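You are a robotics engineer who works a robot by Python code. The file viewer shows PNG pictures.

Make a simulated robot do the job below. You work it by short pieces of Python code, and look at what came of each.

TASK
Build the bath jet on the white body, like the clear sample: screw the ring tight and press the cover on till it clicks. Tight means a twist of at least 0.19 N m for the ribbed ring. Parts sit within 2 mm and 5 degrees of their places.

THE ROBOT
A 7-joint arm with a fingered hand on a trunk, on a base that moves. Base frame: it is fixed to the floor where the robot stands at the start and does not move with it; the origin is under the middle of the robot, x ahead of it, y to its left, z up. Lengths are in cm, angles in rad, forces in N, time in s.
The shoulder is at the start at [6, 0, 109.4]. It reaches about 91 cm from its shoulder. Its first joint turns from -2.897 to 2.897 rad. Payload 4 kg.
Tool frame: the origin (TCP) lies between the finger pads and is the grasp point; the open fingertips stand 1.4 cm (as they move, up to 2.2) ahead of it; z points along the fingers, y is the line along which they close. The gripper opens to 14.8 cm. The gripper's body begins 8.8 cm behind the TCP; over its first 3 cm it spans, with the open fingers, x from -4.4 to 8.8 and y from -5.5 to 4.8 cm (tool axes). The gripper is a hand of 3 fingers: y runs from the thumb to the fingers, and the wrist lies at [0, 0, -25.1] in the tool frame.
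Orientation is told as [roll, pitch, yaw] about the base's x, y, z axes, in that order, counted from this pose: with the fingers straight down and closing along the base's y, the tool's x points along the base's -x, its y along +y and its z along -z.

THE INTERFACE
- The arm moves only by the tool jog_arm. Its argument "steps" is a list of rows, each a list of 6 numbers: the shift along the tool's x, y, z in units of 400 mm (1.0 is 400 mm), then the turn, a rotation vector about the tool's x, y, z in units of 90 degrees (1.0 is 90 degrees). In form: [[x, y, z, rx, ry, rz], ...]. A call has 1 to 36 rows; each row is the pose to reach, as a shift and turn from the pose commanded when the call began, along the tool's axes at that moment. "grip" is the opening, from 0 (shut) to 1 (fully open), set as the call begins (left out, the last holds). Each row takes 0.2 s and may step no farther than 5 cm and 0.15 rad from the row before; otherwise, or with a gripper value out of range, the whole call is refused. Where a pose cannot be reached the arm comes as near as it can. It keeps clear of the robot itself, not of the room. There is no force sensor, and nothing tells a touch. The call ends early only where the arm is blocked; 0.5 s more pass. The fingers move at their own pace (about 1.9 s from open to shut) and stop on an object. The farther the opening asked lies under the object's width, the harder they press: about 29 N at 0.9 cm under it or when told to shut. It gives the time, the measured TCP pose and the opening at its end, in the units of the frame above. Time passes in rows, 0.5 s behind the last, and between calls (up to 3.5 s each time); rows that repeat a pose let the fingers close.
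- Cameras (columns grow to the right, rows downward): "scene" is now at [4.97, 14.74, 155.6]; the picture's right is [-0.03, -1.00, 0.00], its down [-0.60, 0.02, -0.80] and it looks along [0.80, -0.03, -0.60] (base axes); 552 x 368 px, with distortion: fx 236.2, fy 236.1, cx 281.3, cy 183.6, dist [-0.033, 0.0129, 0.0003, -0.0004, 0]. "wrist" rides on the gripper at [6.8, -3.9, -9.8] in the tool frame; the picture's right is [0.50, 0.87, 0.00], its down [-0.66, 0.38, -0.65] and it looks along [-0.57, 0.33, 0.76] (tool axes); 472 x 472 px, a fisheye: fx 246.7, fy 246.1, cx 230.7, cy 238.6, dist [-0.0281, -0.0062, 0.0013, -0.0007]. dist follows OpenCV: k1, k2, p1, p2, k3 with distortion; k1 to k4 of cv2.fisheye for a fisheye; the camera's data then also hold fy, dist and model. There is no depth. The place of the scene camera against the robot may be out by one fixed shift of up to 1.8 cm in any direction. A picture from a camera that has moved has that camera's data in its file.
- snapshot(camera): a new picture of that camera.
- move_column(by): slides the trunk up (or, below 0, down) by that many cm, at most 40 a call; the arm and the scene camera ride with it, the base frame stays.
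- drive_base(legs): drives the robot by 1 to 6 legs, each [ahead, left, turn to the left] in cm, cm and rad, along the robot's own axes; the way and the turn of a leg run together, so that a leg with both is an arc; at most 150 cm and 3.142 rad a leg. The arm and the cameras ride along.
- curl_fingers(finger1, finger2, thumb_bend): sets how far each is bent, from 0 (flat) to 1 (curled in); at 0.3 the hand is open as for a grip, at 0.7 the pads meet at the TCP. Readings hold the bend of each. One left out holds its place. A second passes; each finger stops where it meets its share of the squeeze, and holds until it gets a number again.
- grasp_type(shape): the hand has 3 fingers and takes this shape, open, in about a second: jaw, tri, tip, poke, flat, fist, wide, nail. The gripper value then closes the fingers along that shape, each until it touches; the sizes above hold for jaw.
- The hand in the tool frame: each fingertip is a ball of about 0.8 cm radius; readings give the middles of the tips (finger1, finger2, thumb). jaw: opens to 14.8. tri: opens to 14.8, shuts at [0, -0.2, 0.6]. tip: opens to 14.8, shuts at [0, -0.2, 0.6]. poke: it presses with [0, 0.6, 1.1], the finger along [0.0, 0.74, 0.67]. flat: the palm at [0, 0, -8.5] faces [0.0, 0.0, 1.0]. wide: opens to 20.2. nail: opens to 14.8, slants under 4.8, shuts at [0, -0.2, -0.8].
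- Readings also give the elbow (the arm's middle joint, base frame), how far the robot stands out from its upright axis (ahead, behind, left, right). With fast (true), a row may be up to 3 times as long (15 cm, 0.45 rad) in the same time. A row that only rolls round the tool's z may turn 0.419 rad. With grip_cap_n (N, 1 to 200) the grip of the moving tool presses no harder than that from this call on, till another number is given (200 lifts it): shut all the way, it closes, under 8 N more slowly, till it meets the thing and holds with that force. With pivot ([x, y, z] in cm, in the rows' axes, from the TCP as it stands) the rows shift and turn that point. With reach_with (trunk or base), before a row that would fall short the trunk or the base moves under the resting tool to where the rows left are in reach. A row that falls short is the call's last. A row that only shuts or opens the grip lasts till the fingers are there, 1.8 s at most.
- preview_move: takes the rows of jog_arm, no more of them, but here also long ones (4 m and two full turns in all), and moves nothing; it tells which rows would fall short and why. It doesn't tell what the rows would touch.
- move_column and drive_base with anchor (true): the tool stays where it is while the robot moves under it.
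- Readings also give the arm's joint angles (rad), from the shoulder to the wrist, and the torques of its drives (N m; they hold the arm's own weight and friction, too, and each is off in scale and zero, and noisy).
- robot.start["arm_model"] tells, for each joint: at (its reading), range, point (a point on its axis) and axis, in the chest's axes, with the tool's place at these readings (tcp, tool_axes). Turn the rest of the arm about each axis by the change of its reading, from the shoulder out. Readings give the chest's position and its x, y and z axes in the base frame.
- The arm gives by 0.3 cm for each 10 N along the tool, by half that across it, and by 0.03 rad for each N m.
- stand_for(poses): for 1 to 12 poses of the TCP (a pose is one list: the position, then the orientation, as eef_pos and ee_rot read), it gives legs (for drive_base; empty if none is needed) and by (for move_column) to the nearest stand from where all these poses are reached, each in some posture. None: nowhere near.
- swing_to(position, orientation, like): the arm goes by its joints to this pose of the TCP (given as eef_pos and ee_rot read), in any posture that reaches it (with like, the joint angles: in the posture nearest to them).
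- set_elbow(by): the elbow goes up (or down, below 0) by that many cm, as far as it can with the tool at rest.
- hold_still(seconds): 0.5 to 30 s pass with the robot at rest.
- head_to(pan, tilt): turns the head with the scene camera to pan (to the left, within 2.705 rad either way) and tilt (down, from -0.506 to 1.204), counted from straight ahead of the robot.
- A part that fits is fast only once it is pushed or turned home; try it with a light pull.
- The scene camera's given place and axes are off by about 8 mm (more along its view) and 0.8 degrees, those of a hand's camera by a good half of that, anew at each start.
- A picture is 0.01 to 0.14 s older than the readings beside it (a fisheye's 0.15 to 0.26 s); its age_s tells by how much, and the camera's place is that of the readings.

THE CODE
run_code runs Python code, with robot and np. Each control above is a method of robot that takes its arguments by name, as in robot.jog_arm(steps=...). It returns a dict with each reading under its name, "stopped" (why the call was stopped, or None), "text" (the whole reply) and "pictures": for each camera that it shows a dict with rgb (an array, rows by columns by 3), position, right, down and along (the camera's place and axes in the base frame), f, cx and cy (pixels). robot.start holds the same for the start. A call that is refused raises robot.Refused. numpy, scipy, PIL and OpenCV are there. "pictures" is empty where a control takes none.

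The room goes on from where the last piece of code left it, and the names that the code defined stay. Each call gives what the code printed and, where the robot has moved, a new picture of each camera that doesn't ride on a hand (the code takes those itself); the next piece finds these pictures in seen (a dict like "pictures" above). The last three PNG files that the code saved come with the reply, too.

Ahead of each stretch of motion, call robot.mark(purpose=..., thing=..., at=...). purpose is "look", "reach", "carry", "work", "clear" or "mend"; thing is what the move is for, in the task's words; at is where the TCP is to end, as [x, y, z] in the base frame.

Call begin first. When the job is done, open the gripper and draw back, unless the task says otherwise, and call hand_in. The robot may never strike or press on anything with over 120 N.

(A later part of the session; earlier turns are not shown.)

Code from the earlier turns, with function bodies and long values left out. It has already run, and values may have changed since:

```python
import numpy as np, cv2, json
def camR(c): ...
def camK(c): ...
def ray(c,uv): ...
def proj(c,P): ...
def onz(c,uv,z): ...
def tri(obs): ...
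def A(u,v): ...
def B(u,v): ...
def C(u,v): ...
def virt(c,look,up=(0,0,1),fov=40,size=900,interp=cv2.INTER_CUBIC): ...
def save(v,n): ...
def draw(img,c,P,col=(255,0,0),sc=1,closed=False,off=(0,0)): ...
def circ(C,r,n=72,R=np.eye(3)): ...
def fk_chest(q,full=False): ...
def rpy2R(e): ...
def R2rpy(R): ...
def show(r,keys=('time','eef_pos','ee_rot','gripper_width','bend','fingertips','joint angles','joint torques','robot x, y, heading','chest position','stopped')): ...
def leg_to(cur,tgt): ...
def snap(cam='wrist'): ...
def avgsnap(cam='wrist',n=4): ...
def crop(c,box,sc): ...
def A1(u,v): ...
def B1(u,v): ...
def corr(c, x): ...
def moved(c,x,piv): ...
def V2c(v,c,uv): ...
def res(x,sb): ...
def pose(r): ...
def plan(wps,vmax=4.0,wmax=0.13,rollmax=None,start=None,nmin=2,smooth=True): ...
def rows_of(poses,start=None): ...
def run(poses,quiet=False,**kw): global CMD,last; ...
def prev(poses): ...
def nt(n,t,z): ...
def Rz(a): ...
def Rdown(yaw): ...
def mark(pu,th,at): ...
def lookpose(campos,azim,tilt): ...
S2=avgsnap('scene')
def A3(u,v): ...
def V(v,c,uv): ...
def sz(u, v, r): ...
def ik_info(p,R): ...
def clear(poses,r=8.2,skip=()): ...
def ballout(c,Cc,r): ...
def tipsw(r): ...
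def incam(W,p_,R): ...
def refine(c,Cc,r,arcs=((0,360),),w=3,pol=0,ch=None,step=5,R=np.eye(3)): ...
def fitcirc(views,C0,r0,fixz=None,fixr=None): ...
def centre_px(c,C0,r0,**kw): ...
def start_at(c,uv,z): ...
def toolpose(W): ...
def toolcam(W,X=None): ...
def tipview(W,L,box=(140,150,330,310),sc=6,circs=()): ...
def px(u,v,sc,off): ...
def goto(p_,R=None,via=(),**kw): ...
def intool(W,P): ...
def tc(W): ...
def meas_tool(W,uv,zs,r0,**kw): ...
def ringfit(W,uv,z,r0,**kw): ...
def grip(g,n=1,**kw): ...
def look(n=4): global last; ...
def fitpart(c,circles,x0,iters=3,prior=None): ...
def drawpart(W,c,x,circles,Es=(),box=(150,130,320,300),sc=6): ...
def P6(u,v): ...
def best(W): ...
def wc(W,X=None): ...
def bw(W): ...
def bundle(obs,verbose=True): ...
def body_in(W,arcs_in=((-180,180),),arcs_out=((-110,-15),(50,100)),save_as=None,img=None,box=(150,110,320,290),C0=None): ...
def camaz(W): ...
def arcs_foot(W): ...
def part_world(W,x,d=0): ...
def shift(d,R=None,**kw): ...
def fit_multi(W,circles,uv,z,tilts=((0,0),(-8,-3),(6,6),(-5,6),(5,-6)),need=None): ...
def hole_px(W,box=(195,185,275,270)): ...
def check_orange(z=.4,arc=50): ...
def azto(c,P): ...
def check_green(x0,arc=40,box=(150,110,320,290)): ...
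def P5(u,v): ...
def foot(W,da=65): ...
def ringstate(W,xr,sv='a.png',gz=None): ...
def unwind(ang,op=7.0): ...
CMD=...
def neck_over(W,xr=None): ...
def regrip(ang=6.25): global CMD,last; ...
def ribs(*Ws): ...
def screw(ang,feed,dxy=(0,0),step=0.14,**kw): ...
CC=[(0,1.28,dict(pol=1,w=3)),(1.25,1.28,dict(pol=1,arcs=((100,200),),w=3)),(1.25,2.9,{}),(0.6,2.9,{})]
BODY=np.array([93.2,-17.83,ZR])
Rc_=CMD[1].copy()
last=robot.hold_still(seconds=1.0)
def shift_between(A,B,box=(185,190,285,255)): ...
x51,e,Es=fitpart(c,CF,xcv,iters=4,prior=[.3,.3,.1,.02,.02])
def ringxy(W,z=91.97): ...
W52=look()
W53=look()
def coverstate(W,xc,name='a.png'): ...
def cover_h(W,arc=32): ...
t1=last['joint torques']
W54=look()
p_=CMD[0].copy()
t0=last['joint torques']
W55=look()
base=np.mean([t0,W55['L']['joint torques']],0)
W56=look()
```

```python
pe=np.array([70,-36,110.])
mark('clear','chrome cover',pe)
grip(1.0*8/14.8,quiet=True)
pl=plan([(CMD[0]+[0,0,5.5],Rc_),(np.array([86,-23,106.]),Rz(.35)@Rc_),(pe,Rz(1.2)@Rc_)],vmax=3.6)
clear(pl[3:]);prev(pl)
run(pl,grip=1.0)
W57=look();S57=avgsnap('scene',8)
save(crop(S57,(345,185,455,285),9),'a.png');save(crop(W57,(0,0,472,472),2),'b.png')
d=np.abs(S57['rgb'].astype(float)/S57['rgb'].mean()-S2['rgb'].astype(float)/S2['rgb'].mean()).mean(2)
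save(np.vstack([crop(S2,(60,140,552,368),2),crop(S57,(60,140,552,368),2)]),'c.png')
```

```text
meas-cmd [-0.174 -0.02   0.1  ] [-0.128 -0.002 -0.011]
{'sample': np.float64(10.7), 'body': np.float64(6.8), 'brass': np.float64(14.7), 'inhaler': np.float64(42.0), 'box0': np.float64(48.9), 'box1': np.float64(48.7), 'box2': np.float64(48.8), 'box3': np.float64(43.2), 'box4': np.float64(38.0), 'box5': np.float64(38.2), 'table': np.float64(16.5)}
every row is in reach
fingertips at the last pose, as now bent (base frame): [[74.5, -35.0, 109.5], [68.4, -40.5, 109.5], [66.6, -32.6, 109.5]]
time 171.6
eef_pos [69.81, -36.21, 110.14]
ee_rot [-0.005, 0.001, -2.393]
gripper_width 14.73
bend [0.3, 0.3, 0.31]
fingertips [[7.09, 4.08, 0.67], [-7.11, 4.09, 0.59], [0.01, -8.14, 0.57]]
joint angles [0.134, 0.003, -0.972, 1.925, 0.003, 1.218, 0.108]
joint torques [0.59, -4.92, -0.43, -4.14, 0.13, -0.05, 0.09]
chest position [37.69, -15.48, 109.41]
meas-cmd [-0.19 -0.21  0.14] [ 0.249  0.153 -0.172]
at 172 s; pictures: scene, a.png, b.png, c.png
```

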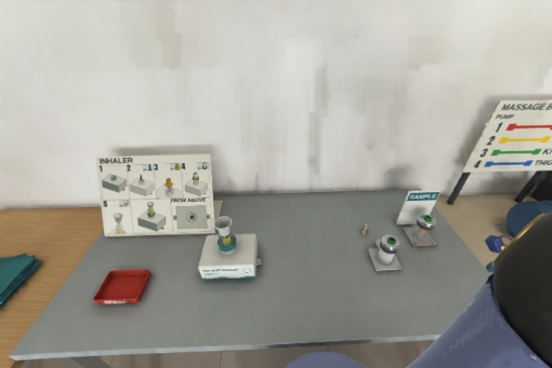

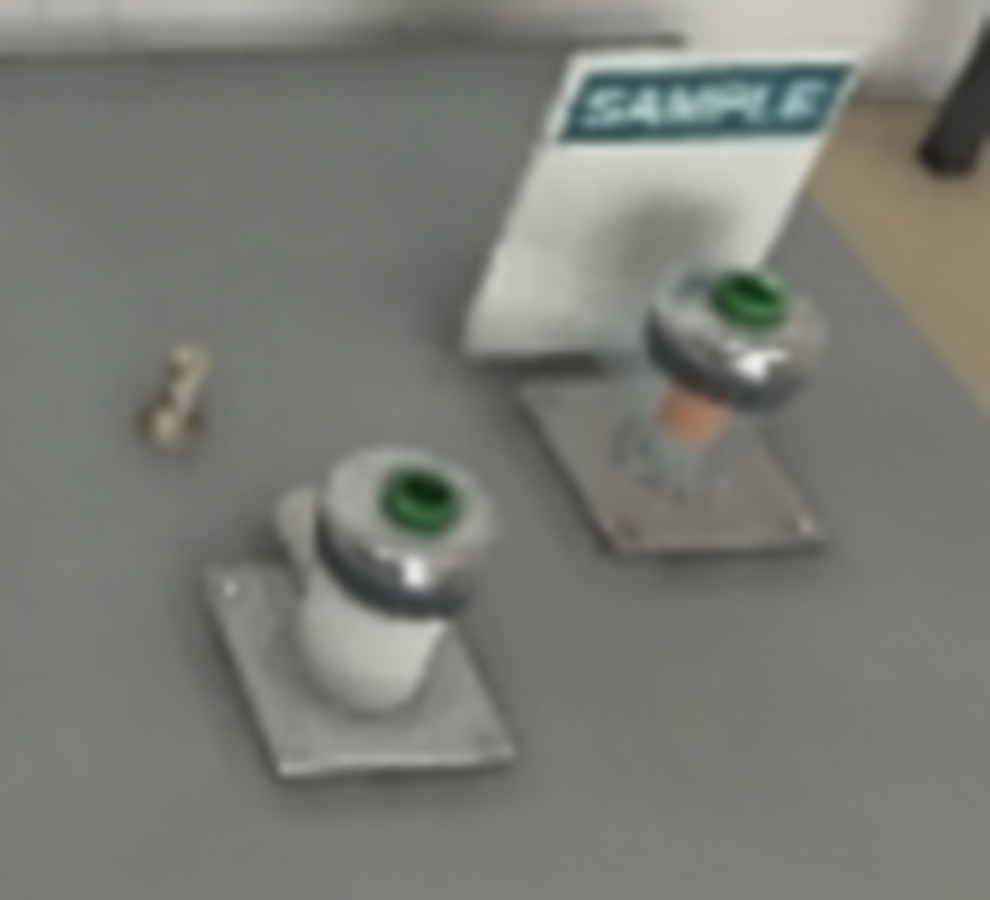

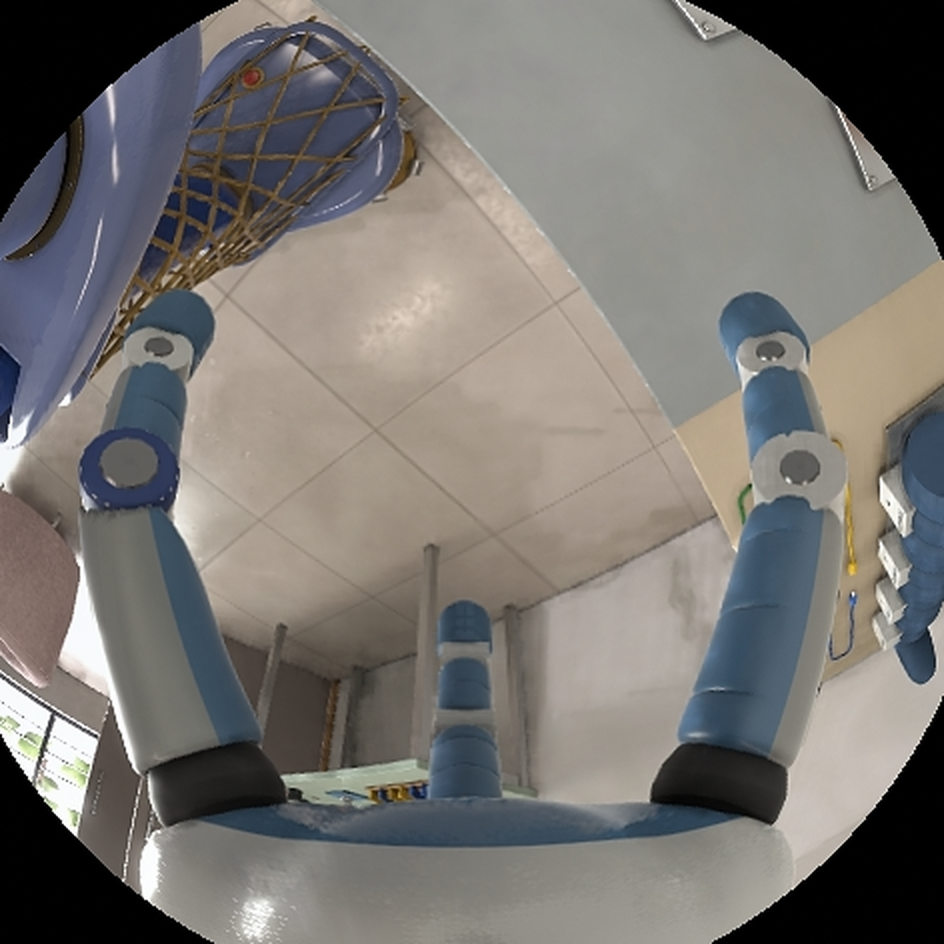

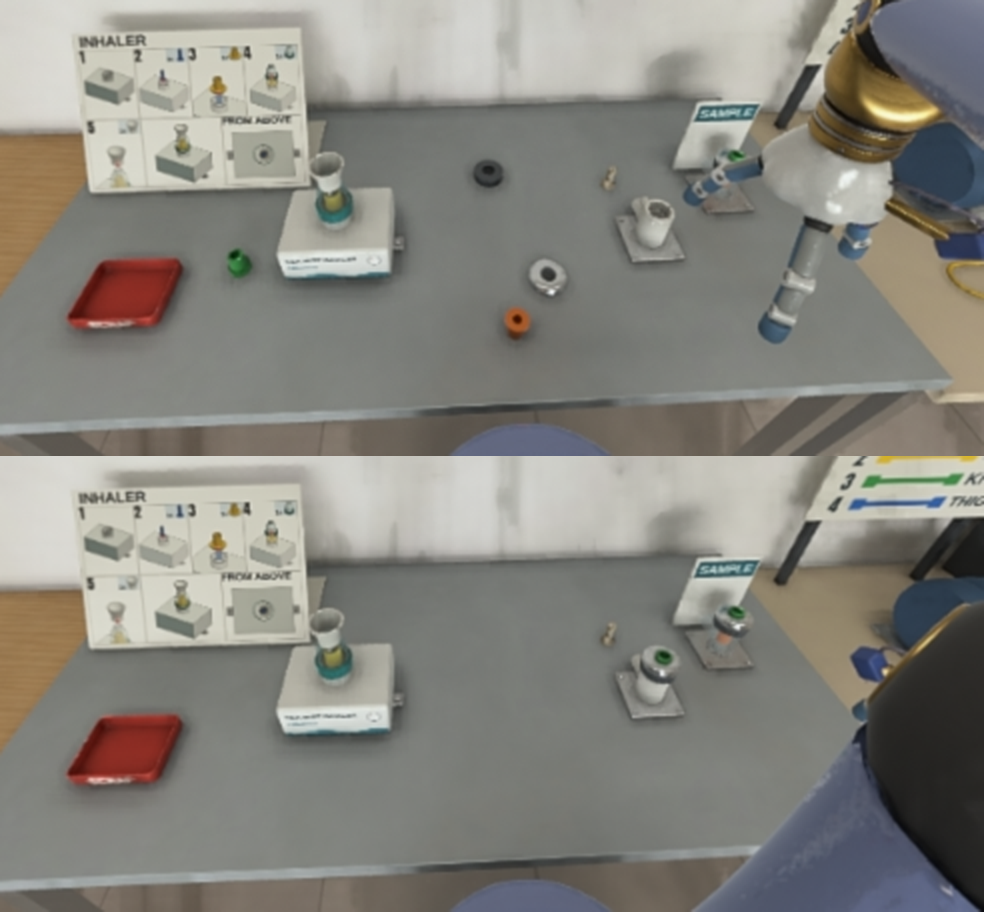

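Request:
hand_in()

```text
Handed in.
```

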